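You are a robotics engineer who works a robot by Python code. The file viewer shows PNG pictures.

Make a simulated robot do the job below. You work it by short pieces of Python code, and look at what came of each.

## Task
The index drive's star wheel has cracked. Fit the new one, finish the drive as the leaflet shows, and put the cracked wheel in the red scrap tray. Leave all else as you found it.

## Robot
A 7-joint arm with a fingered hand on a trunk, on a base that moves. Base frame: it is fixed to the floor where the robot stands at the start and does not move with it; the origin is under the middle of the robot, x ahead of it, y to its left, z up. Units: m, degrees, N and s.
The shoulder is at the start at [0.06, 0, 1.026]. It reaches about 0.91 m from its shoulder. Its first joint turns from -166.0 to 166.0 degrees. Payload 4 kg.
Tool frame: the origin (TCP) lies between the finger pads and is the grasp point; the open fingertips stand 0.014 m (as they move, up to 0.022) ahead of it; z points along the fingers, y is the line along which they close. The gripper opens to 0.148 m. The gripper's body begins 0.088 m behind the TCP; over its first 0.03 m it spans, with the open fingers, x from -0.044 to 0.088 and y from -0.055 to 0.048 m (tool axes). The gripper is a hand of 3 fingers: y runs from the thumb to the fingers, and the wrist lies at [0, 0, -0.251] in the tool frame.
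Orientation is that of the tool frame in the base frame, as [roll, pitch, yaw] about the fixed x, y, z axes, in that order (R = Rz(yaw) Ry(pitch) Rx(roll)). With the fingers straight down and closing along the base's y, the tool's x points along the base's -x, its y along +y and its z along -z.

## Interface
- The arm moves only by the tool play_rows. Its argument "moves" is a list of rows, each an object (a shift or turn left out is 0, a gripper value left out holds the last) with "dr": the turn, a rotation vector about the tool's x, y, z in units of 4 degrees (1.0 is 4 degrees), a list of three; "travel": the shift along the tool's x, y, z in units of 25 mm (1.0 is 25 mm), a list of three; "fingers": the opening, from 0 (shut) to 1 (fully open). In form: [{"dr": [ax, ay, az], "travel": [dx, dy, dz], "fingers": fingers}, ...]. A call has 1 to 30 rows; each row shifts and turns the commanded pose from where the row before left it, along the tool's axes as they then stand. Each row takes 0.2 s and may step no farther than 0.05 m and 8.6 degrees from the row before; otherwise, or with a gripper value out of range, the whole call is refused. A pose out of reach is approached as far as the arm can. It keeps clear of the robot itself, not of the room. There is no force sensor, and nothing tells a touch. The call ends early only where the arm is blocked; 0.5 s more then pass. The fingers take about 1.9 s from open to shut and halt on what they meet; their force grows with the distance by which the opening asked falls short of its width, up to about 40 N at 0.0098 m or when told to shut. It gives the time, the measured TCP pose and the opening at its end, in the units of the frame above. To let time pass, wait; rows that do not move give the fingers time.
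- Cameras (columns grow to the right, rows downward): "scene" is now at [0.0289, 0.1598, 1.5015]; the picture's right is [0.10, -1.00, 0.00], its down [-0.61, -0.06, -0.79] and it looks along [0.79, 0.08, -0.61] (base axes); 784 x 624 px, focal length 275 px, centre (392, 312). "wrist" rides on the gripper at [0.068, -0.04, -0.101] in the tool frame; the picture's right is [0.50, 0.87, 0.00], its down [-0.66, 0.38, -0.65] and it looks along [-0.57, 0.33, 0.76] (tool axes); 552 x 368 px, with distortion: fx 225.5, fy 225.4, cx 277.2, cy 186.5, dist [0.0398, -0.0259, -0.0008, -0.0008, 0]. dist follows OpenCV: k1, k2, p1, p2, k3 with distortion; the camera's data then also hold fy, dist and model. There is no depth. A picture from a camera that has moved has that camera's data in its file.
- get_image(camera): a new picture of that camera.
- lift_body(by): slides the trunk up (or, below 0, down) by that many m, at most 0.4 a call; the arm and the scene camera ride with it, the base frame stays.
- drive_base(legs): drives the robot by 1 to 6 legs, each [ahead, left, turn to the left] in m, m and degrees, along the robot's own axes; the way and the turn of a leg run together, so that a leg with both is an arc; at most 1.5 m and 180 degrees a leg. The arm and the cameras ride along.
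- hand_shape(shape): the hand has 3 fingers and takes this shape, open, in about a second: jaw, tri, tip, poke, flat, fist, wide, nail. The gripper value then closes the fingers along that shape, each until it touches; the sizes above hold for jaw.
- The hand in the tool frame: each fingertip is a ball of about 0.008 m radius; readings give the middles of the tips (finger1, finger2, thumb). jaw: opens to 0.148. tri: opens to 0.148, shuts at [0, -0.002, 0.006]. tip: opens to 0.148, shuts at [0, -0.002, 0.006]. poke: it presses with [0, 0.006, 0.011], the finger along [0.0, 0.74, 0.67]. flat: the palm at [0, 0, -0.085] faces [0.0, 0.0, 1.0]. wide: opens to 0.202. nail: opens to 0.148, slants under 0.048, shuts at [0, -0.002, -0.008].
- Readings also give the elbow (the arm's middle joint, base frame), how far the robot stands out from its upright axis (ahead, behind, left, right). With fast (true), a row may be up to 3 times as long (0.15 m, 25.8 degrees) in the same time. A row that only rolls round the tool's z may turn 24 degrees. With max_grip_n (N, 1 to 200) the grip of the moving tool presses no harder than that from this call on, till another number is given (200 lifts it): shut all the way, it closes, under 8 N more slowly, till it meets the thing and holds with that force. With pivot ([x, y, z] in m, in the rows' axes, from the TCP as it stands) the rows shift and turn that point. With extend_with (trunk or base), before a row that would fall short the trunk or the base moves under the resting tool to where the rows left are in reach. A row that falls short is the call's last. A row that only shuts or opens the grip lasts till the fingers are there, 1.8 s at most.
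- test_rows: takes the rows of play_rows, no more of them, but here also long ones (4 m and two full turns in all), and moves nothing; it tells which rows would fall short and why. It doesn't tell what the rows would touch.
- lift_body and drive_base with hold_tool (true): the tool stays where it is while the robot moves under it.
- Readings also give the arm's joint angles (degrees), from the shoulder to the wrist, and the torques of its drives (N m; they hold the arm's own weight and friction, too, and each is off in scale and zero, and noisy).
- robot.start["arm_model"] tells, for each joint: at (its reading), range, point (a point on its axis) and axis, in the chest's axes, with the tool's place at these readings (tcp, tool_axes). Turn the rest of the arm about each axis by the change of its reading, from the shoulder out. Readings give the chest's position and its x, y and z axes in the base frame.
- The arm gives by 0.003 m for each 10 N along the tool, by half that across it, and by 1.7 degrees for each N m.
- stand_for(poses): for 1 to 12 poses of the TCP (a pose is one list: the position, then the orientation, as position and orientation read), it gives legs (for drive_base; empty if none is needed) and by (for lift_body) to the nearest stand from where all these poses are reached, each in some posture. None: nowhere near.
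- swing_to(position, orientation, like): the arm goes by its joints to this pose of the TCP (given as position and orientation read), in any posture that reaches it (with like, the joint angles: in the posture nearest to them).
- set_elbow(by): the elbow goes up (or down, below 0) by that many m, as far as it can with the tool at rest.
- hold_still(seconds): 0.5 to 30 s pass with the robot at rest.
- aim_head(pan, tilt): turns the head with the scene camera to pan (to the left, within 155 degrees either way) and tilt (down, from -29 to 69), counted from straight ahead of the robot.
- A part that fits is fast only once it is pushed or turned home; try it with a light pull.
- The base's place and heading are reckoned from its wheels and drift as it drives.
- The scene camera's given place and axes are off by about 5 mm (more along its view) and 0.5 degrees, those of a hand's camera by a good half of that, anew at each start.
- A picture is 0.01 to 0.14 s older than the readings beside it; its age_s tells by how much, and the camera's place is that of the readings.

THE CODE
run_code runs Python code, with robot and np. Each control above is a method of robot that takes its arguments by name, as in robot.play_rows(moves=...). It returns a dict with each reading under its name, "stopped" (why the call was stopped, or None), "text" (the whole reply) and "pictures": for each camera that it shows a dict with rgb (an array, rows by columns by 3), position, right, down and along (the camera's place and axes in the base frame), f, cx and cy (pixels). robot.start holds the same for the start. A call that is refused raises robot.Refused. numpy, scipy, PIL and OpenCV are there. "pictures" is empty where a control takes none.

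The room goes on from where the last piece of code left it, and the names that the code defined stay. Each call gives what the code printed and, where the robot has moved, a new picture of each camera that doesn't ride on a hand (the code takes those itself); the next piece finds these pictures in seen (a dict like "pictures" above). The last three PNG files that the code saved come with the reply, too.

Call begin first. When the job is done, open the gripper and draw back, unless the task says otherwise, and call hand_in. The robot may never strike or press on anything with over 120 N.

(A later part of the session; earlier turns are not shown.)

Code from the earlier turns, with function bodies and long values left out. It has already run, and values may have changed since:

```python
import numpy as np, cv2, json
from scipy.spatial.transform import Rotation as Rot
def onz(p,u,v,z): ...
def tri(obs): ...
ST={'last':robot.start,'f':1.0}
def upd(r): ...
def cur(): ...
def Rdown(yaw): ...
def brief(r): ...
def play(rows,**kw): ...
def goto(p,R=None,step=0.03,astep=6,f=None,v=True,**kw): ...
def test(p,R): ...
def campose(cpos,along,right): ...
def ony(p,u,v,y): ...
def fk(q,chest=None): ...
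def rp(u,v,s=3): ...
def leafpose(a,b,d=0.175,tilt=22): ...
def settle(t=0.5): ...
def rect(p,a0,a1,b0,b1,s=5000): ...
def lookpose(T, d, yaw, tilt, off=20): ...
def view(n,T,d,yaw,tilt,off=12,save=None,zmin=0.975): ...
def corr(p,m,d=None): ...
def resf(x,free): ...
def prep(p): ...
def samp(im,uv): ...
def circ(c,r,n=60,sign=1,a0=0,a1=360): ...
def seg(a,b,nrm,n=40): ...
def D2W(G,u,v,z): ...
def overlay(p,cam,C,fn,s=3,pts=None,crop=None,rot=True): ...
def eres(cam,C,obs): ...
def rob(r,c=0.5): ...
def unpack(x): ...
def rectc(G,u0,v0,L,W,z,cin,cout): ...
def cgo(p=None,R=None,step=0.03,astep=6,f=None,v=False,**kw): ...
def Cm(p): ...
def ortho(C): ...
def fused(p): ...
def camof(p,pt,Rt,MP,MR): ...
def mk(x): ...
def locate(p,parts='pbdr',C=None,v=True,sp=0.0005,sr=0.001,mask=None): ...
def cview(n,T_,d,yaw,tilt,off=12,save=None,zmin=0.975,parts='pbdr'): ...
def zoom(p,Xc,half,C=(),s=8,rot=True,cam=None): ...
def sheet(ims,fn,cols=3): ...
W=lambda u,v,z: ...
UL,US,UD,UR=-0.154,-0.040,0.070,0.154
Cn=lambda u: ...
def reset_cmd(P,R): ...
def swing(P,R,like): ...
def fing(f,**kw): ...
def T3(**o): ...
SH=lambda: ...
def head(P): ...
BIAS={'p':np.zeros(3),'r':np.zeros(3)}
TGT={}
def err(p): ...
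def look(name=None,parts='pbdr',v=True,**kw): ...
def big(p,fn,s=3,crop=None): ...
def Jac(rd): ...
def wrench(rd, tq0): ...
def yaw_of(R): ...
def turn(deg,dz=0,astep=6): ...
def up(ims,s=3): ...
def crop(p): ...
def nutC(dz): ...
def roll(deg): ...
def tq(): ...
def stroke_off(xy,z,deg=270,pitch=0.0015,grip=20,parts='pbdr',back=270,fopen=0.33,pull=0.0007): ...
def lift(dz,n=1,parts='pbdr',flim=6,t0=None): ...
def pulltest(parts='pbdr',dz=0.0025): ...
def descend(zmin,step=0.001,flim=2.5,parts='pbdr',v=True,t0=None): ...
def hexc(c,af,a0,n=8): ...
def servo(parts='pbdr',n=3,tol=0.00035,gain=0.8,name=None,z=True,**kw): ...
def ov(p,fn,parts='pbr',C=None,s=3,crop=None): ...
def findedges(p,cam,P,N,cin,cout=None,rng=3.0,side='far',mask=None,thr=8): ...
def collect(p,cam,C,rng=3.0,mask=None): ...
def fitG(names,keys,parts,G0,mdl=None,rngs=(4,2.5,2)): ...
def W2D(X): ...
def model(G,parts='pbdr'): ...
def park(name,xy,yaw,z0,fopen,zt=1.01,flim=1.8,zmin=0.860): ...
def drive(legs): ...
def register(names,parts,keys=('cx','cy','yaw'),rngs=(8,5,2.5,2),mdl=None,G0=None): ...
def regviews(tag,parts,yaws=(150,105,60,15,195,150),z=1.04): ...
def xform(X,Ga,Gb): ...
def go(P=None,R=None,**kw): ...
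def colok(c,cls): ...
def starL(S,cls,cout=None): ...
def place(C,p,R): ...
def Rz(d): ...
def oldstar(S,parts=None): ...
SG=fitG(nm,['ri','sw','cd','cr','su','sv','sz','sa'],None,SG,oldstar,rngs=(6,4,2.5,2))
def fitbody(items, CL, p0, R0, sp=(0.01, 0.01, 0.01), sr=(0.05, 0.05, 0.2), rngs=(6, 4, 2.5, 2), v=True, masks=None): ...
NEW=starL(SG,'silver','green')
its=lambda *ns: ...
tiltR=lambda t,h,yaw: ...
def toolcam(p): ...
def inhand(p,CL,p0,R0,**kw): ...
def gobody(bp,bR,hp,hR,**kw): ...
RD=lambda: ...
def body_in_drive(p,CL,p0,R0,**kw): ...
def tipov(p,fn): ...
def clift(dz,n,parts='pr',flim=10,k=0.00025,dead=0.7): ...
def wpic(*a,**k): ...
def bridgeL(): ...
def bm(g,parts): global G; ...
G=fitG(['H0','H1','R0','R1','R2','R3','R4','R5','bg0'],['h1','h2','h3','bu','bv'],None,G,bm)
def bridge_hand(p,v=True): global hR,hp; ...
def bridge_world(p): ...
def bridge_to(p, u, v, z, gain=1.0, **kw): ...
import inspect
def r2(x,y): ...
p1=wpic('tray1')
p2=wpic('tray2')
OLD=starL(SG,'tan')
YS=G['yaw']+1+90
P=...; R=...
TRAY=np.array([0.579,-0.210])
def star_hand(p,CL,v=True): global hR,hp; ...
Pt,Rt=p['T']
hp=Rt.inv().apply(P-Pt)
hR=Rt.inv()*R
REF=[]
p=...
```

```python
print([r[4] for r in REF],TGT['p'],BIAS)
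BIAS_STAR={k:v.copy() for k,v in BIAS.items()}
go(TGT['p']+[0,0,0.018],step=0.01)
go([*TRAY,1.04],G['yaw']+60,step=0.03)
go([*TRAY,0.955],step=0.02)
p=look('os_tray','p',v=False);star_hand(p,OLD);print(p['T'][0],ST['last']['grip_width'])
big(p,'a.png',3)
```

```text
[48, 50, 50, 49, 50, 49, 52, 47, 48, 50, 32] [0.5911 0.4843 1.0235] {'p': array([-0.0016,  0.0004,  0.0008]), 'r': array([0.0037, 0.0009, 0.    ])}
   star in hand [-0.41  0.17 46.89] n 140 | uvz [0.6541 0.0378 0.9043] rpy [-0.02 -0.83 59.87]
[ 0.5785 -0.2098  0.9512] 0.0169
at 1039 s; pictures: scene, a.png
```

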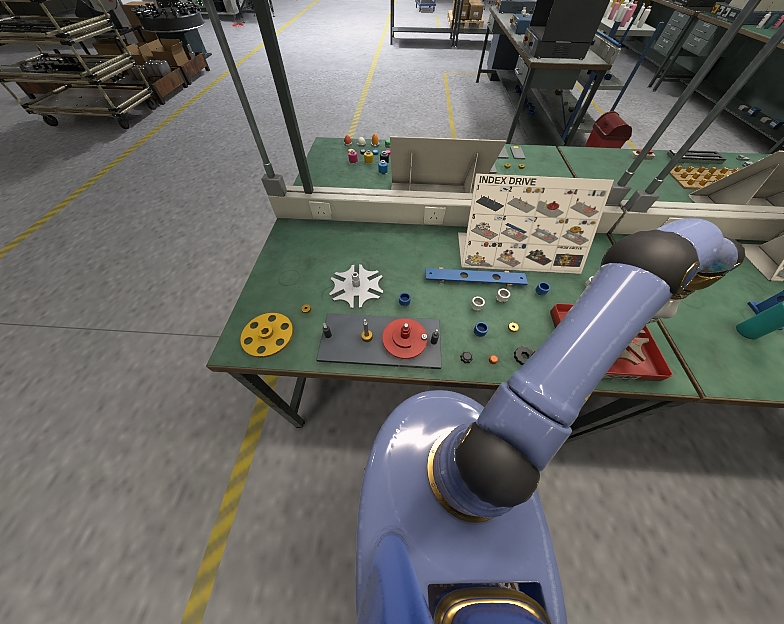

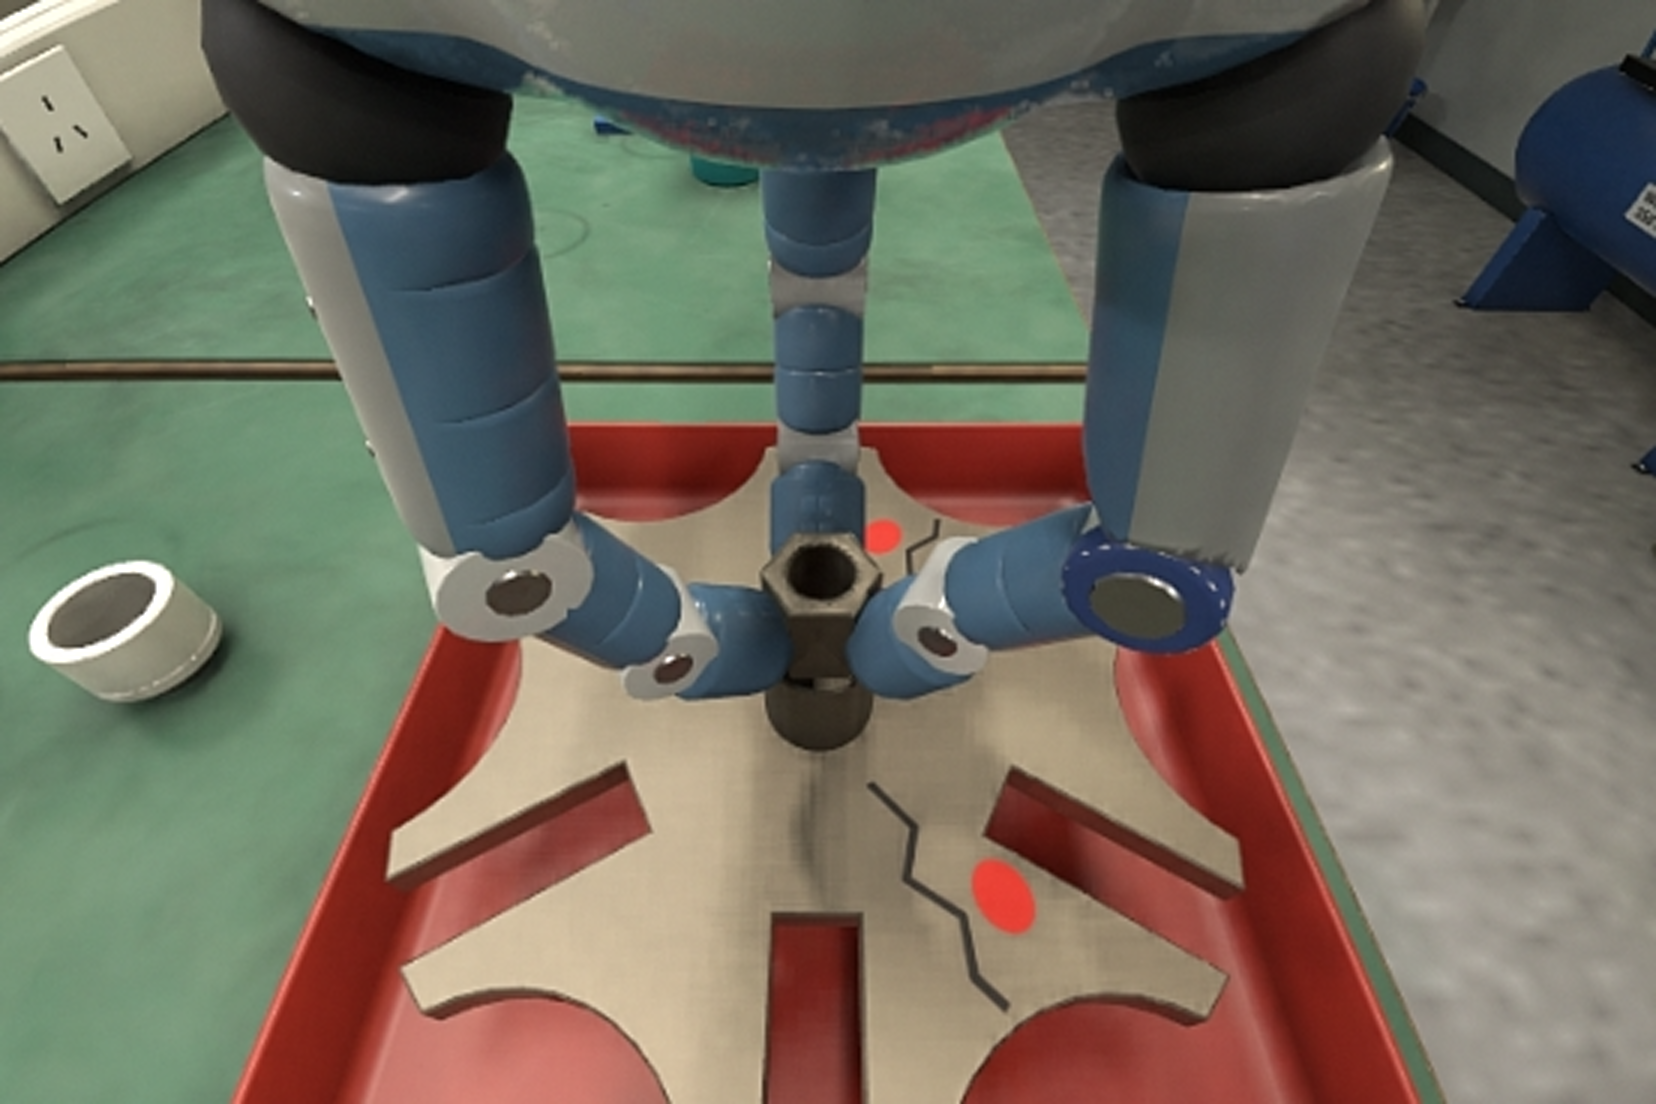

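```python
go([*TRAY,0.930],step=0.012);go([*TRAY,0.920],step=0.005)
hit,p,w=descend(0.903,step=0.0013,flim=4,parts='p')
if hit:
    fing(0.35);p=look('os_rel','p',v=False);star_hand(p,OLD);big(p,'a.png',2)
    go([*TRAY,0.96],step=0.015);go([*TRAY,1.04],step=0.03);p=look('os_rel2','p',v=False);big(p,'b.png',2)
```

```text
z 0.9187 true 0.9154 F [-0.07  0.13 -0.02  0.  ] err [-0.59 -0.57 -3.31]
  z 0.9174 true 0.9139 F [ 0.08  0.14 -0.18 -0.03] err [-0.29 -0.11 -3.48]
  z 0.9161 true 0.9116 F [ 0.07  0.1  -0.39  0.02] err [ 0.77 -0.09 -4.54]
  z 0.9148 true 0.9107 F [ 0.    0.01 -0.31  0.02] err [-0.31 -0.06 -4.08]
  z 0.9135 true 0.9104 F [ 0.19  0.07 -0.69  0.02] err [ 0.12 -0.01 -3.12]
  z 0.9122 true 0.9089 F [-0.09  0.09 -0.51  0.03] err [-0.35  0.25 -3.33]
  z 0.9109 true 0.9084 F [ 0.12 -0.15 -5.   -0.01] err [-0.22  0.12 -2.51]
   star in hand [-0.39 -0.41 45.41] n 141 | uvz [0.6539 0.0374 0.8622] rpy [-0.27  0.02 60.64]
at 1053 s; pictures: scene, a.png, b.png
```

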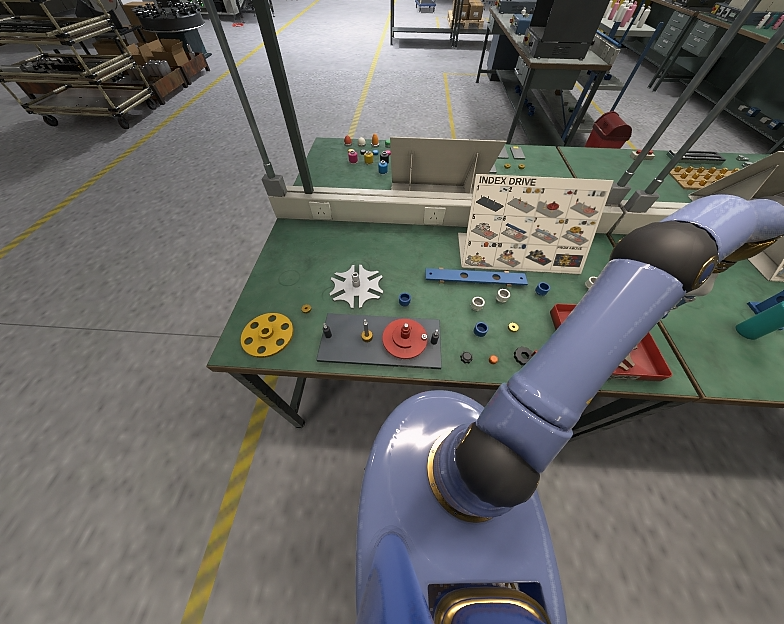

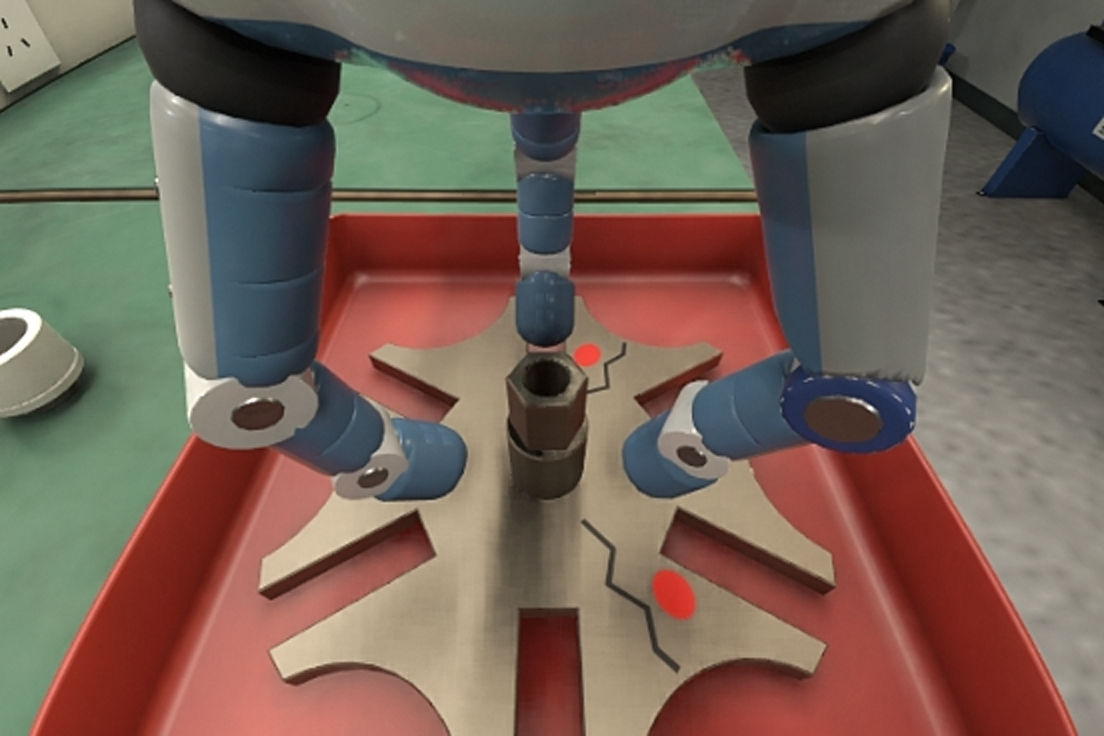

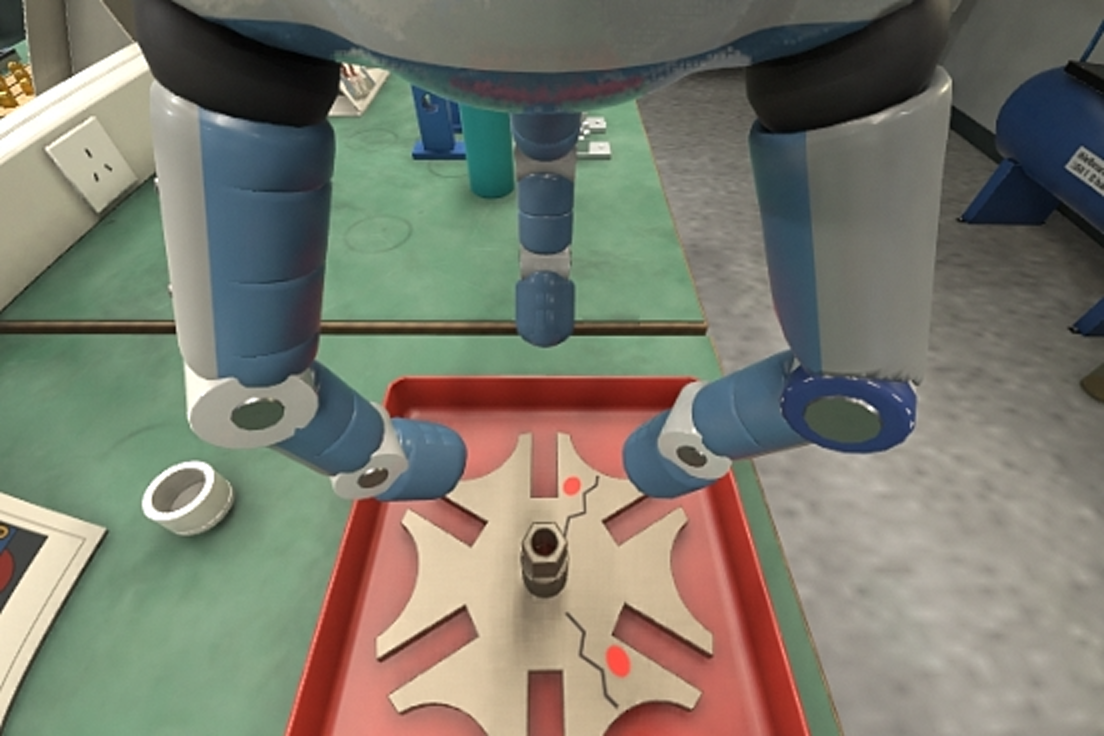

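```python
go([*W(US,0,0)[:2],1.03],YS,step=0.045)
BIAS['p']=BIAS_STAR['p'].copy()
fing(0.7)
go([*W(US,0,0)[:2],0.99],YS+45,step=0.03)
p=look('bare1','pr');big(p,'a.png',3)
go([0.77,0.51,1.0],153,step=0.04)
p=look('new1','p');big(p,'b.png',2)
Pn,Rn=fitbody([(p,p['cam'])],NEW,[0.801,0.530,0.8586],Rot.from_euler('z',3,degrees=True),sp=(0.01,0.01,0.001),sr=(0.003,0.003,0.1))
```

```text
look n 145 err mm [-0.21 -0.58 -2.45] deg [-0.2  -0.28  0.19] w 0.101 tq [-0.28, -12.98, 0.22, -5.6, -0.02, 0.01, 0.03]
look n 0 err mm [1.05 0.76 0.38] deg [-0.14 -0.28 -0.25] w 0.101 tq [-0.43, -18.97, 0.64, -6.67, -0.04, 0.05, 0.0]
body [0.8012 0.5308 0.8596] rpy [-0.14  0.06  2.99] n 205 med 0.08 sd [0.11 0.05 0.22] [0.11 0.11 0.04]
at 1063 s; pictures: scene, a.png, b.png
```

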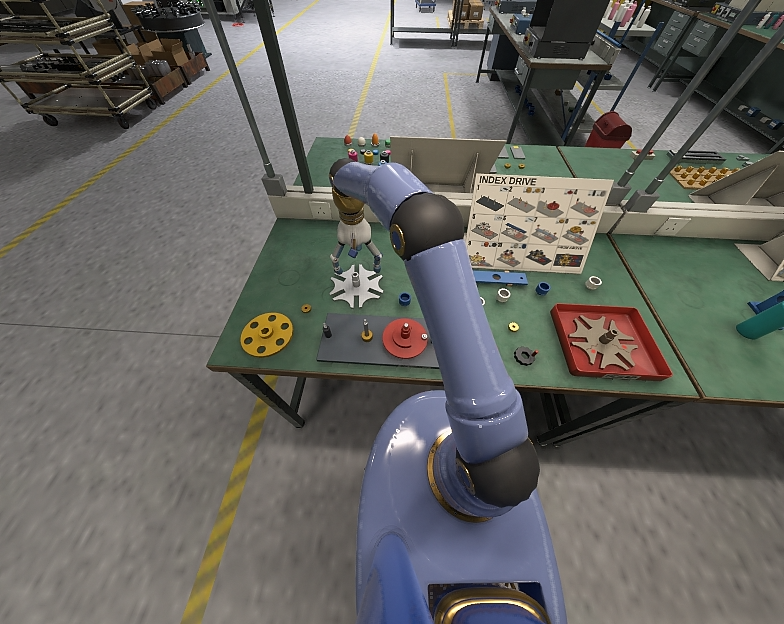

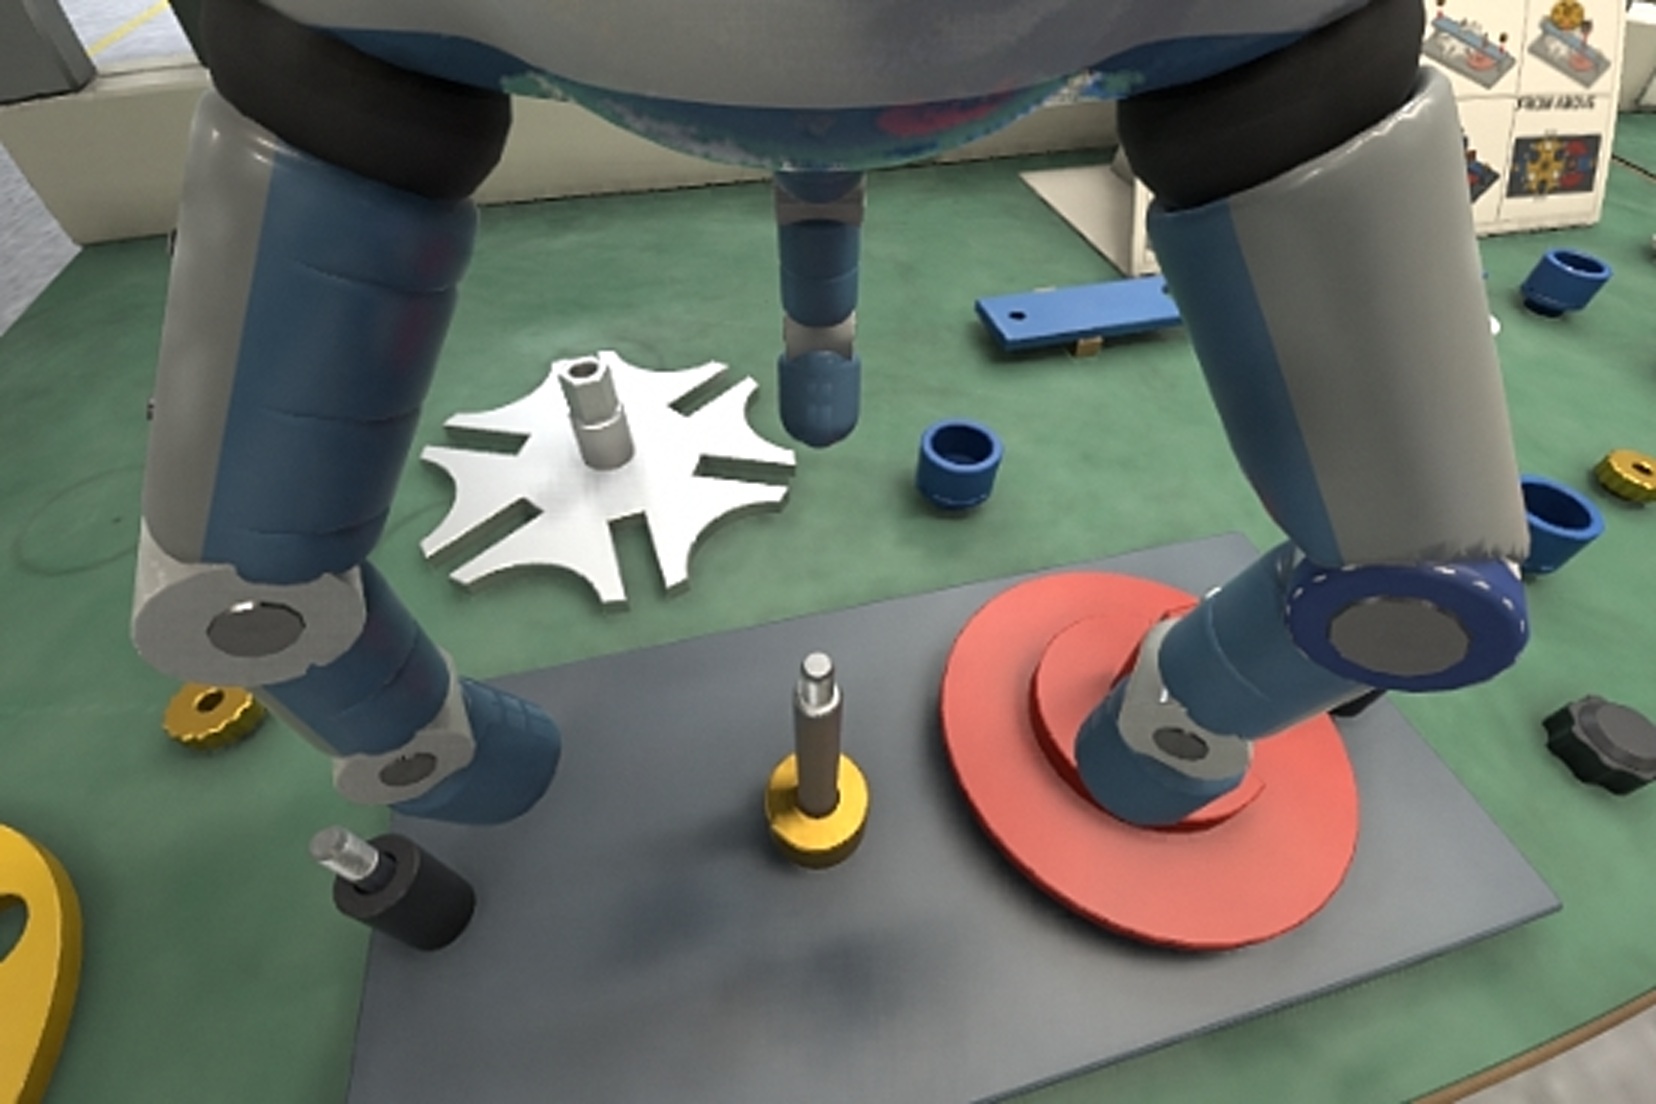

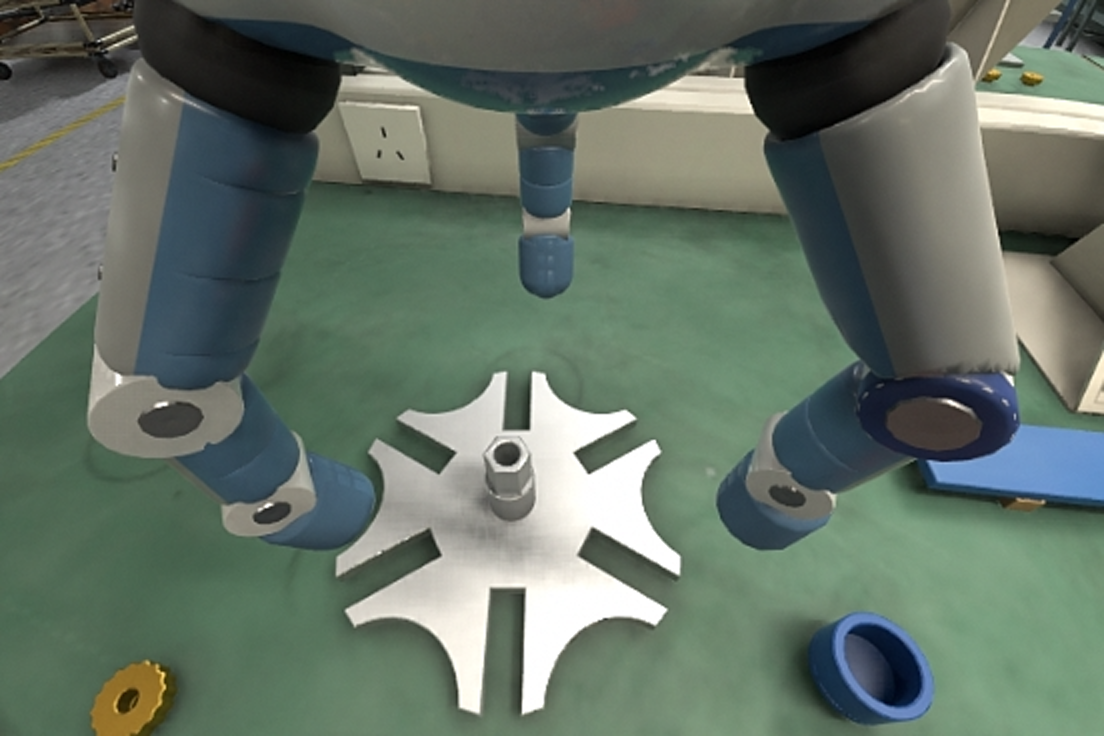

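```python
fing(0.4)
go([*Pn[:2],0.95],93,step=0.02,astep=8)
def center_on(CL,P0,R0,dz,yawoff,n=3,tol=0.0004,name=None,**kw):
    # servo the hand to stand dz over the body's origin (relative measurement)
    P,R=P0,R0
    for i in range(n):
        p=look(name,'p',v=False)
        P,R=fitbody([(p,p['cam'])],CL,P,R,v=False,**kw)
        e=P+[0,0,dz]-p['T'][0]
        print('  rel err mm',(e*1e3).round(2),'body',P.round(4),R.as_euler('xyz',degrees=True).round(1),'n',sum(len(o[1]) for o in ST['fobs'][0]))
        if np.abs(e).max()<tol or i==n-1: break
        go(TGT['p']+0.85*e,step=0.012)
    return p,P,R
p,Pn,Rn=center_on(NEW,Pn,Rn,0.09,0,n=2,sp=(0.004,0.004,0.001),sr=(0.003,0.003,0.05))
go(TGT['p']-[0,0,0.0438],step=0.012)
p,Pn,Rn=center_on(NEW,Pn,Rn,0.0462,0,n=3,sp=(0.004,0.004,0.002),sr=(0.003,0.003,0.05))
big(p,'a.png',2)
```

```text
rel err mm [-0.49 -0.5  -0.65] body [0.8006 0.5303 0.8587] [-0.   0.1  2.9] n 114
  rel err mm [-0.47 -0.49 -0.65] body [0.8007 0.5302 0.8587] [0.  0.1 3. ] n 117
  rel err mm [-0.18 -0.49 -0.25] body [0.8006 0.5303 0.8585] [0.1 0.2 2.9] n 125
  rel err mm [-0.27  0.44  0.06] body [0.8009 0.5305 0.8586] [0.1 0.2 2.9] n 123
  rel err mm [-0.32  0.44  0.23] body [0.8008 0.5304 0.8587] [0.  0.2 2.9] n 121
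at 1071 s; pictures: scene, a.png
```

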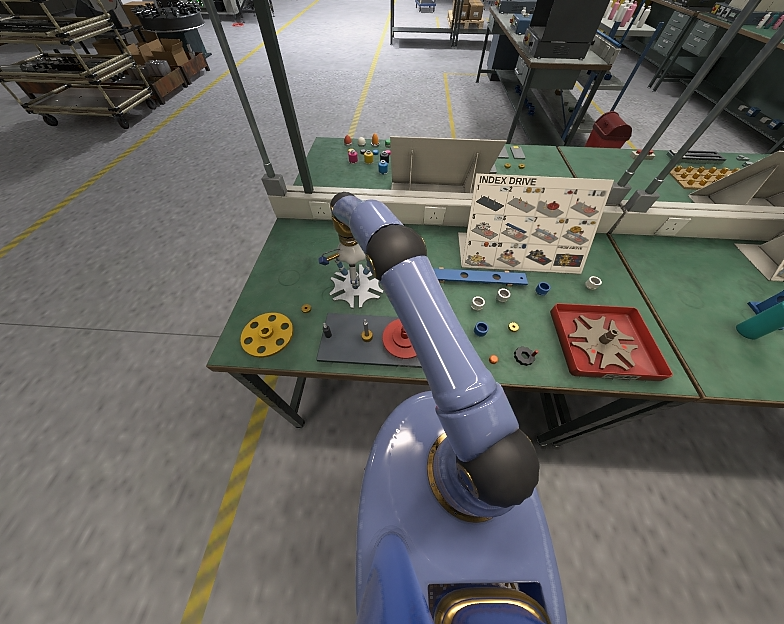

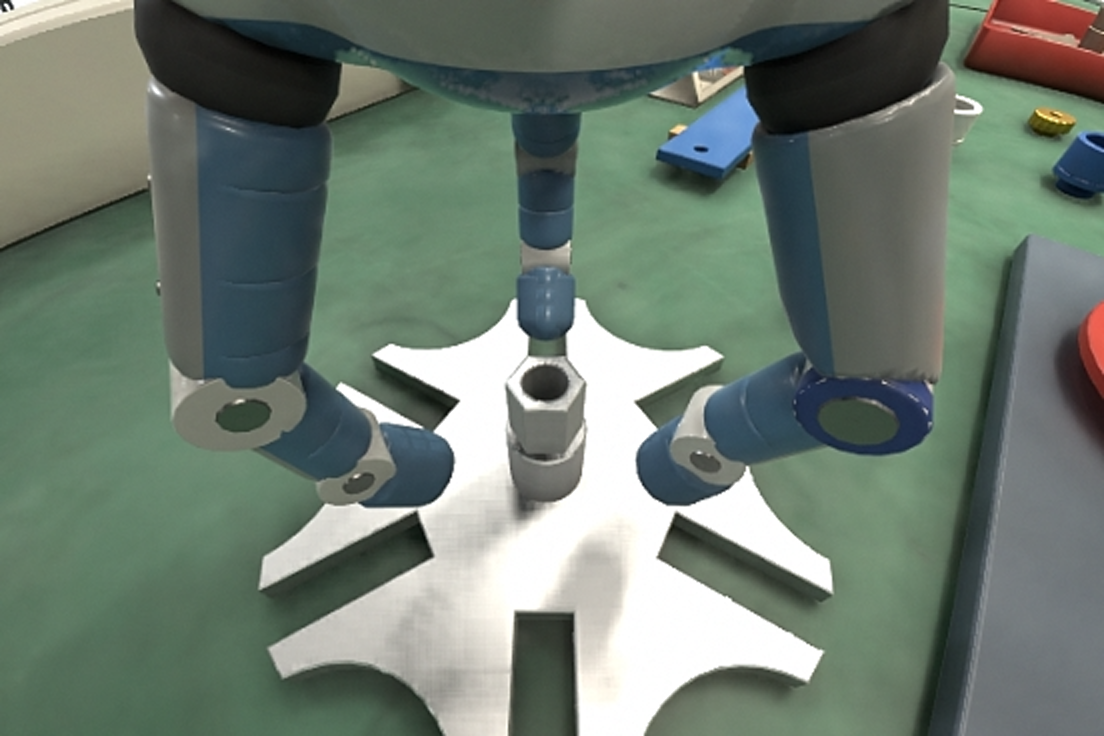

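```python
NEW2=starL(SG,'silver')
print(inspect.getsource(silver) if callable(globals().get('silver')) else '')
ST['t0']=tq()
fing(0,max_grip_n=30);p=look('ns1','p',v=False);print(wrench(ST['last'],ST['t0']).round(2),ST['last']['grip_width'])
Pt,Rt=p['T'];hp=Rt.inv().apply(Pn-Pt);hR=Rt.inv()*Rn
star_hand(p,NEW2)
go(TGT['p']+[0,0,0.008],step=0.003);p=look('ns2','p',v=False);star_hand(p,NEW2);print(wrench(ST['last'],ST['t0']).round(2))
go([*TGT['p'][:2],1.035],step=0.02)
go([*W(US,0,0)[:2],1.035],G['yaw']+90.2,step=0.02)
BIAS['p']=BIAS_STAR['p'].copy()
go([*W(US,0,0)[:2],1.024],step=0.006)
p=look('ns3','pr');star_hand(p,NEW2);big(p,'a.png',3)
```

```text
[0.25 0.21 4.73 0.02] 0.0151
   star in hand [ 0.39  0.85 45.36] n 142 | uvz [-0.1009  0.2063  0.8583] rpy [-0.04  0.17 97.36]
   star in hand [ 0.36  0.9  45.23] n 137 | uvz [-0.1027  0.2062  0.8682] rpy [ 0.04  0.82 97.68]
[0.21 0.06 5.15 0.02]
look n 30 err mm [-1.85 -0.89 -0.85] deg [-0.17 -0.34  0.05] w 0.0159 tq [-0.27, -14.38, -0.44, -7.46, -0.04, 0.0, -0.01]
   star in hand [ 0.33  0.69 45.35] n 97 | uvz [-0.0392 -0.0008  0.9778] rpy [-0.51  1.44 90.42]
at 1083 s; pictures: scene, a.png
```

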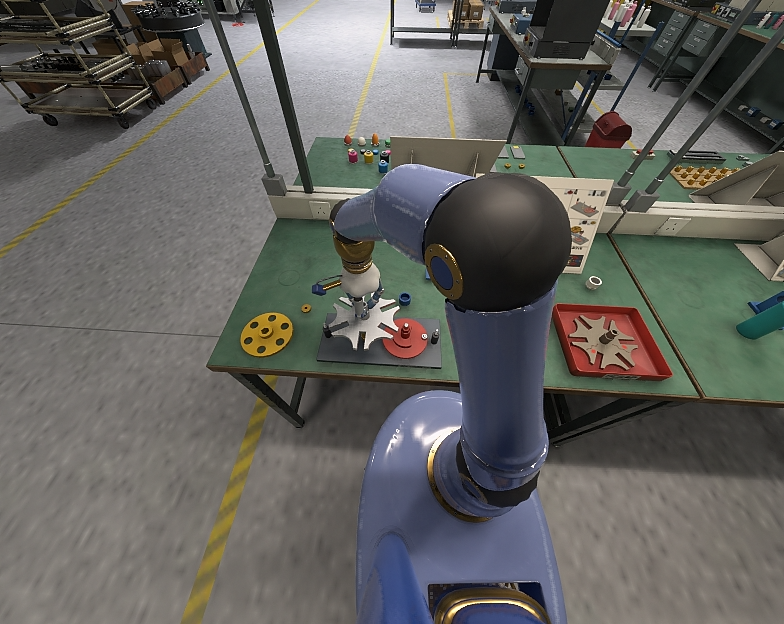

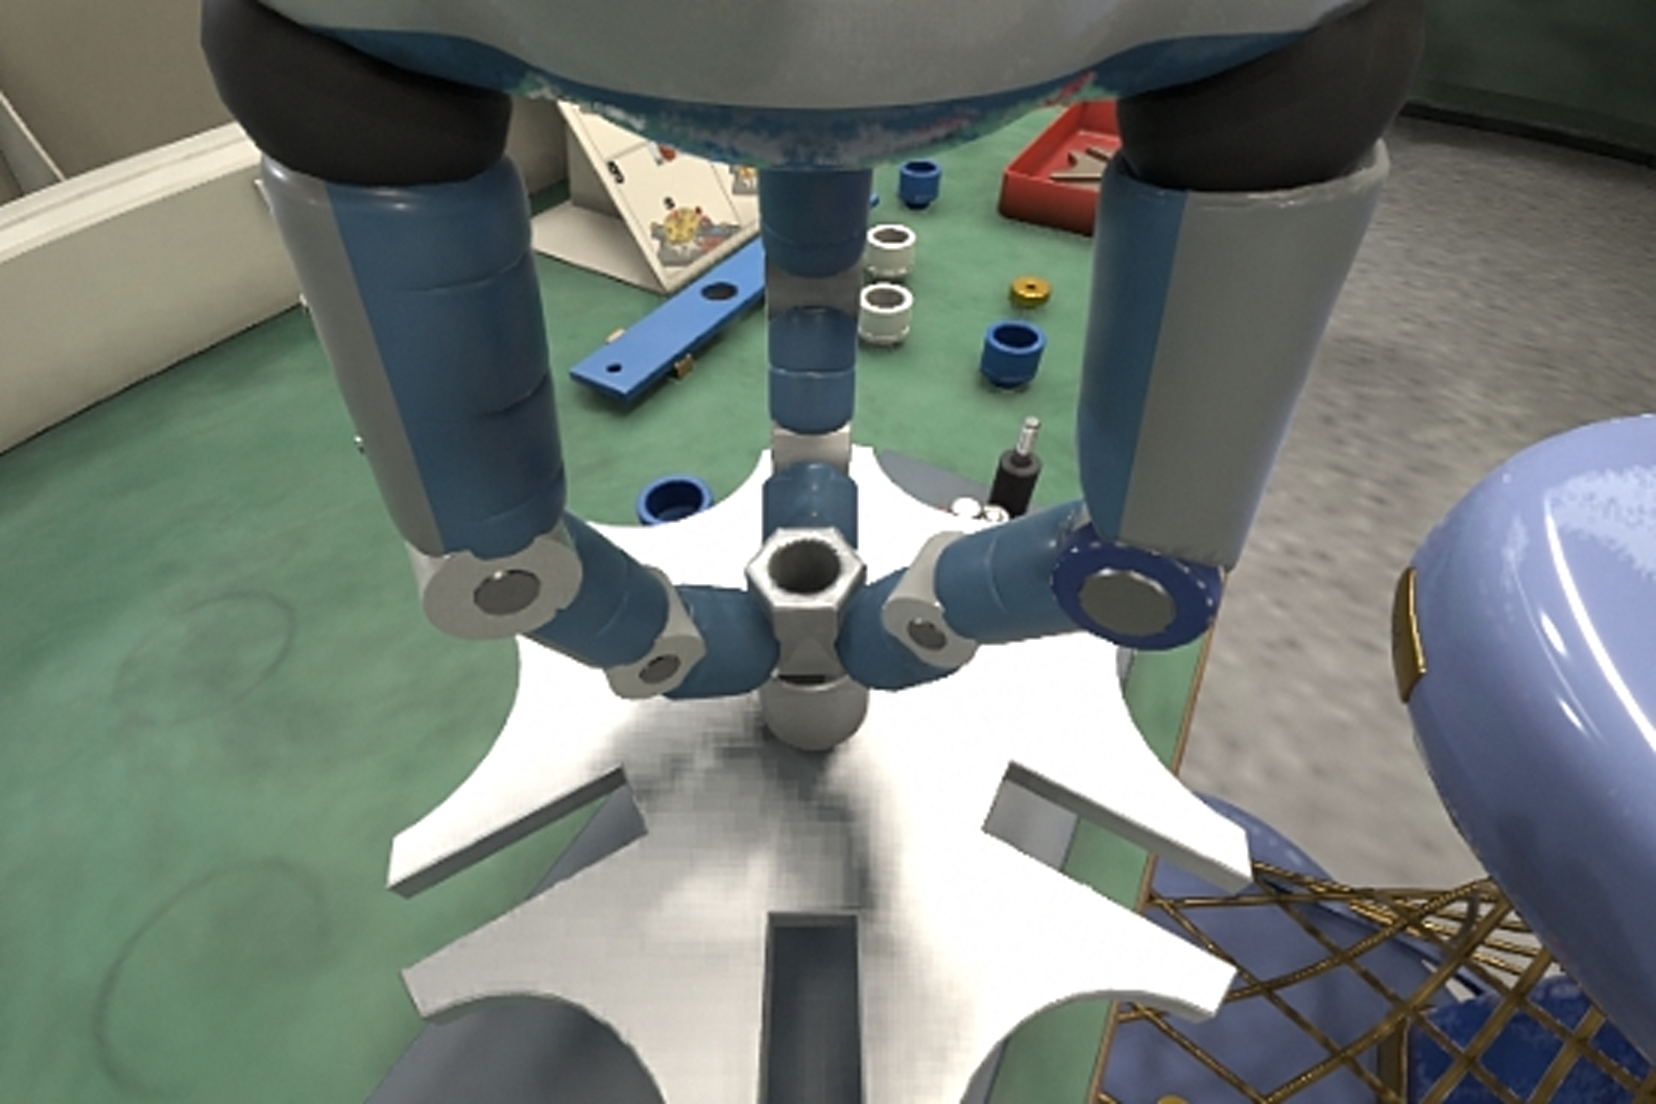

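```python
def body_to(p,u,v,z,yawrel,gain=1.0,pgain=1.0,**kw):
    Pt,Rt=p['T'];P=Pt+Rt.apply(hp);R=Rt*hR
    Rw=RD()*Rot.from_euler('z',yawrel,degrees=True)
    dR=Rot.from_rotvec((Rw*R.inv()).as_rotvec()*gain)
    newP=P+(W(u,v,z)-P)*[pgain,pgain,1]+dR.apply(Pt-P)
    return go(TGT['p']+(newP-Pt),dR*TGT['R'],**kw)
body_to(p,-0.0396,0.0001,0.972,90.2,gain=0.8,step=0.004)
p=look('ns4','pr',v=False);star_hand(p,NEW2);ST['t0']=tq()
for z in [0.967,0.962,0.958,0.956]:
    body_to(p,-0.0396,0.0001,z,90.2,gain=0.5,pgain=0.7,step=0.003)
    p=look('ns5','pr',v=False);d,e=star_hand(p,NEW2);w=wrench(ST['last'],ST['t0']);print('  F',w.round(2),'nobs',sum(len(o[1]) for o in p['obs']))
    if w[2]<-2.0: break
big(p,'a.png',2)
```

```text
star in hand [ 0.33  0.67 45.29] n 107 | uvz [-0.041   0.0009  0.972 ] rpy [ 0.05  0.46 90.05]
   star in hand [ 0.29  0.79 45.62] n 119 | uvz [-0.0392  0.0004  0.9665] rpy [-0.12  0.38 90.34]
  F [ 0.11 -0.2  -0.31 -0.01] nobs 35
   star in hand [ 0.28  0.8  45.61] n 117 | uvz [-0.0399 -0.      0.9624] rpy [-0.14  0.36 90.31]
  F [-0.11  0.06 -0.47 -0.01] nobs 37
   star in hand [ 0.3   0.79 45.45] n 116 | uvz [-0.0401  0.0012  0.9585] rpy [-0.1  -0.15 90.19]
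  F [ 0.01  0.01 -0.65  0.02] nobs 47
   star in hand [ 0.29  0.79 45.51] n 119 | uvz [-0.0391 -0.      0.9558] rpy [-0.12 -0.21 90.14]
  F [ 0.05  0.02 -0.42  0.01] nobs 43
at 1089 s; pictures: scene, a.png
```

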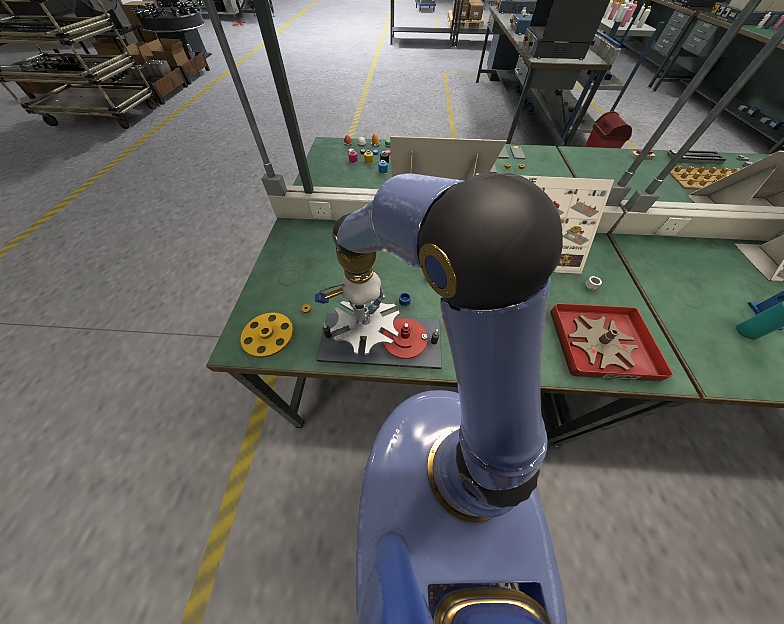

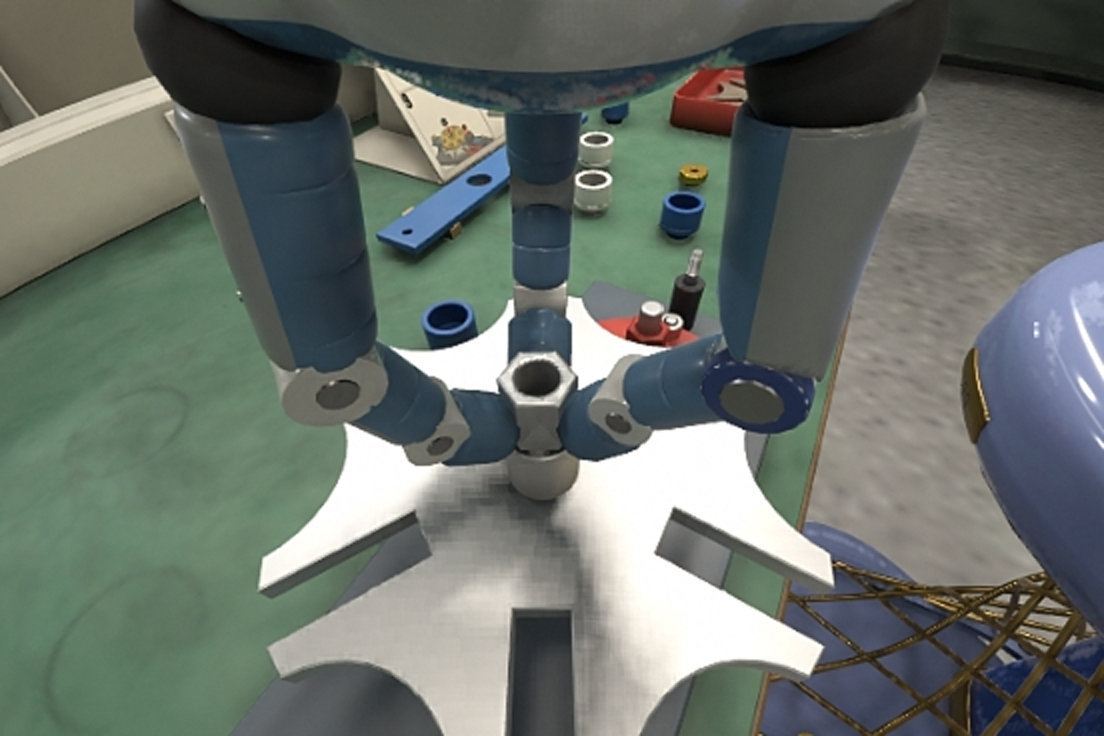

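```python
def slide(CL,zs,u0,v0,yawrel,flim=2.2,parts='pr',pg=0.4,k=0.0002):
    global p,d,e,w
    for z in zs:
        w=wrench(ST['last'],ST['t0']);dd=np.where(np.abs(w[:2])>0.8,-k*w[:2],0).clip(-0.0006,0.0006)
        TGT['p']=TGT['p']+[dd[0],dd[1],0]
        body_to(p,u0,v0,z,yawrel,gain=0.0,pgain=pg,step=0.003)
        p=look('sl',parts,v=False);d,e=star_hand(p,CL);w=wrench(ST['last'],ST['t0']);print('      F',w.round(2),'w',ST['last']['grip_width'])
        if w[2]<-flim: print('contact');return False
    return True
ok=slide(NEW2,[0.954,0.9525,0.951,0.949,0.946,0.942],-0.0396,0.0001,90.2)
big(p,'a.png',2)
```

```text
star in hand [ 0.37  0.93 45.49] n 115 | uvz [-0.0402 -0.0002  0.9538] rpy [-0.04 -0.4  90.16]
      F [-0.14 -0.27 -0.45  0.02] w 0.0159
   star in hand [ 0.3   0.79 45.47] n 118 | uvz [-0.0401 -0.      0.953 ] rpy [-0.15 -0.14 90.13]
      F [ 0.03 -0.05 -1.09  0.01] w 0.0159
   star in hand [ 0.61  0.73 45.35] n 111 | uvz [-0.0397  0.0001  0.9511] rpy [ 0.34 -0.25 90.17]
      F [ 0.03 -0.62 -0.26  0.  ] w 0.0159
   star in hand [ 0.7   1.02 45.41] n 117 | uvz [-0.0388  0.0001  0.9485] rpy [ 0.49 -0.42 90.14]
      F [-0.15 -0.87 -1.67 -0.02] w 0.0159
   star in hand [ 0.51  1.17 45.63] n 117 | uvz [-0.0396  0.0004  0.9465] rpy [ 0.11 -0.41 90.5 ]
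      F [ 0.3  -0.31 -0.34  0.01] w 0.0153
   star in hand [ 0.78  0.93 45.8 ] n 122 | uvz [-0.0394  0.0005  0.9412] rpy [ 0.61 -0.23 90.38]
      F [ 0.71 -1.03 -0.94  0.  ] w 0.0153
at 1095 s; pictures: scene, a.png
```

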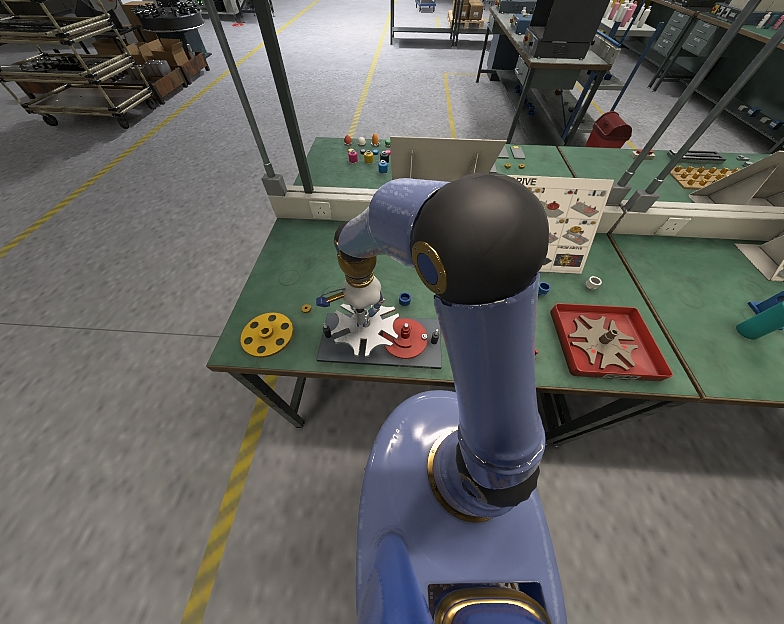

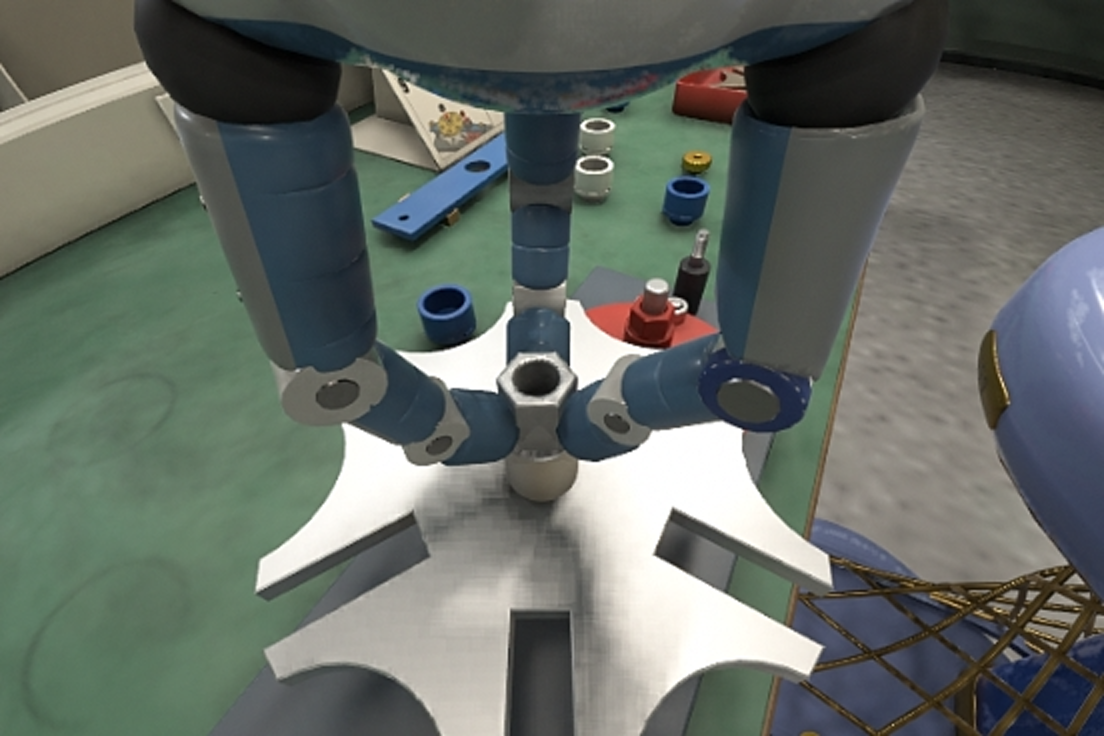

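```python
ok=slide(NEW2,[0.936,0.930,0.923,0.916,0.909,0.904],-0.0399,0.0000,90.2,flim=3.0)
big(p,'a.png',3)
```

```text
star in hand [ 1.07  0.74 45.64] n 116 | uvz [-0.0396  0.0004  0.9365] rpy [ 0.97  0.01 90.46]
      F [ 0.93 -1.37 -0.7   0.03] w 0.0152
   star in hand [ 0.52  1.27 45.72] n 117 | uvz [-0.0397  0.0004  0.9296] rpy [ 0.2  -0.7  90.36]
      F [-0.3  -0.43  0.01 -0.01] w 0.0152
   star in hand [ 0.33  1.46 45.9 ] n 121 | uvz [-0.0401  0.0002  0.9232] rpy [-0.05 -0.95 90.27]
      F [-0.55  0.24 -0.1   0.01] w 0.0152
   star in hand [ 0.3   1.08 45.9 ] n 123 | uvz [-0.0398  0.0003  0.9161] rpy [-0.03 -0.51 90.23]
      F [-0.07 -0.2   0.32  0.  ] w 0.0153
   star in hand [ 0.3   1.12 45.79] n 127 | uvz [-0.04    0.0003  0.9088] rpy [ 0.06 -0.63 90.22]
      F [ 0.13 -0.34 -0.46  0.  ] w 0.0153
   star in hand [ 0.39  1.19 45.86] n 125 | uvz [-0.0397  0.0004  0.9042] rpy [ 0.28 -0.72 90.11]
      F [-0.17 -0.53 -0.18 -0.03] w 0.0153
at 1103 s; pictures: scene, a.png
```

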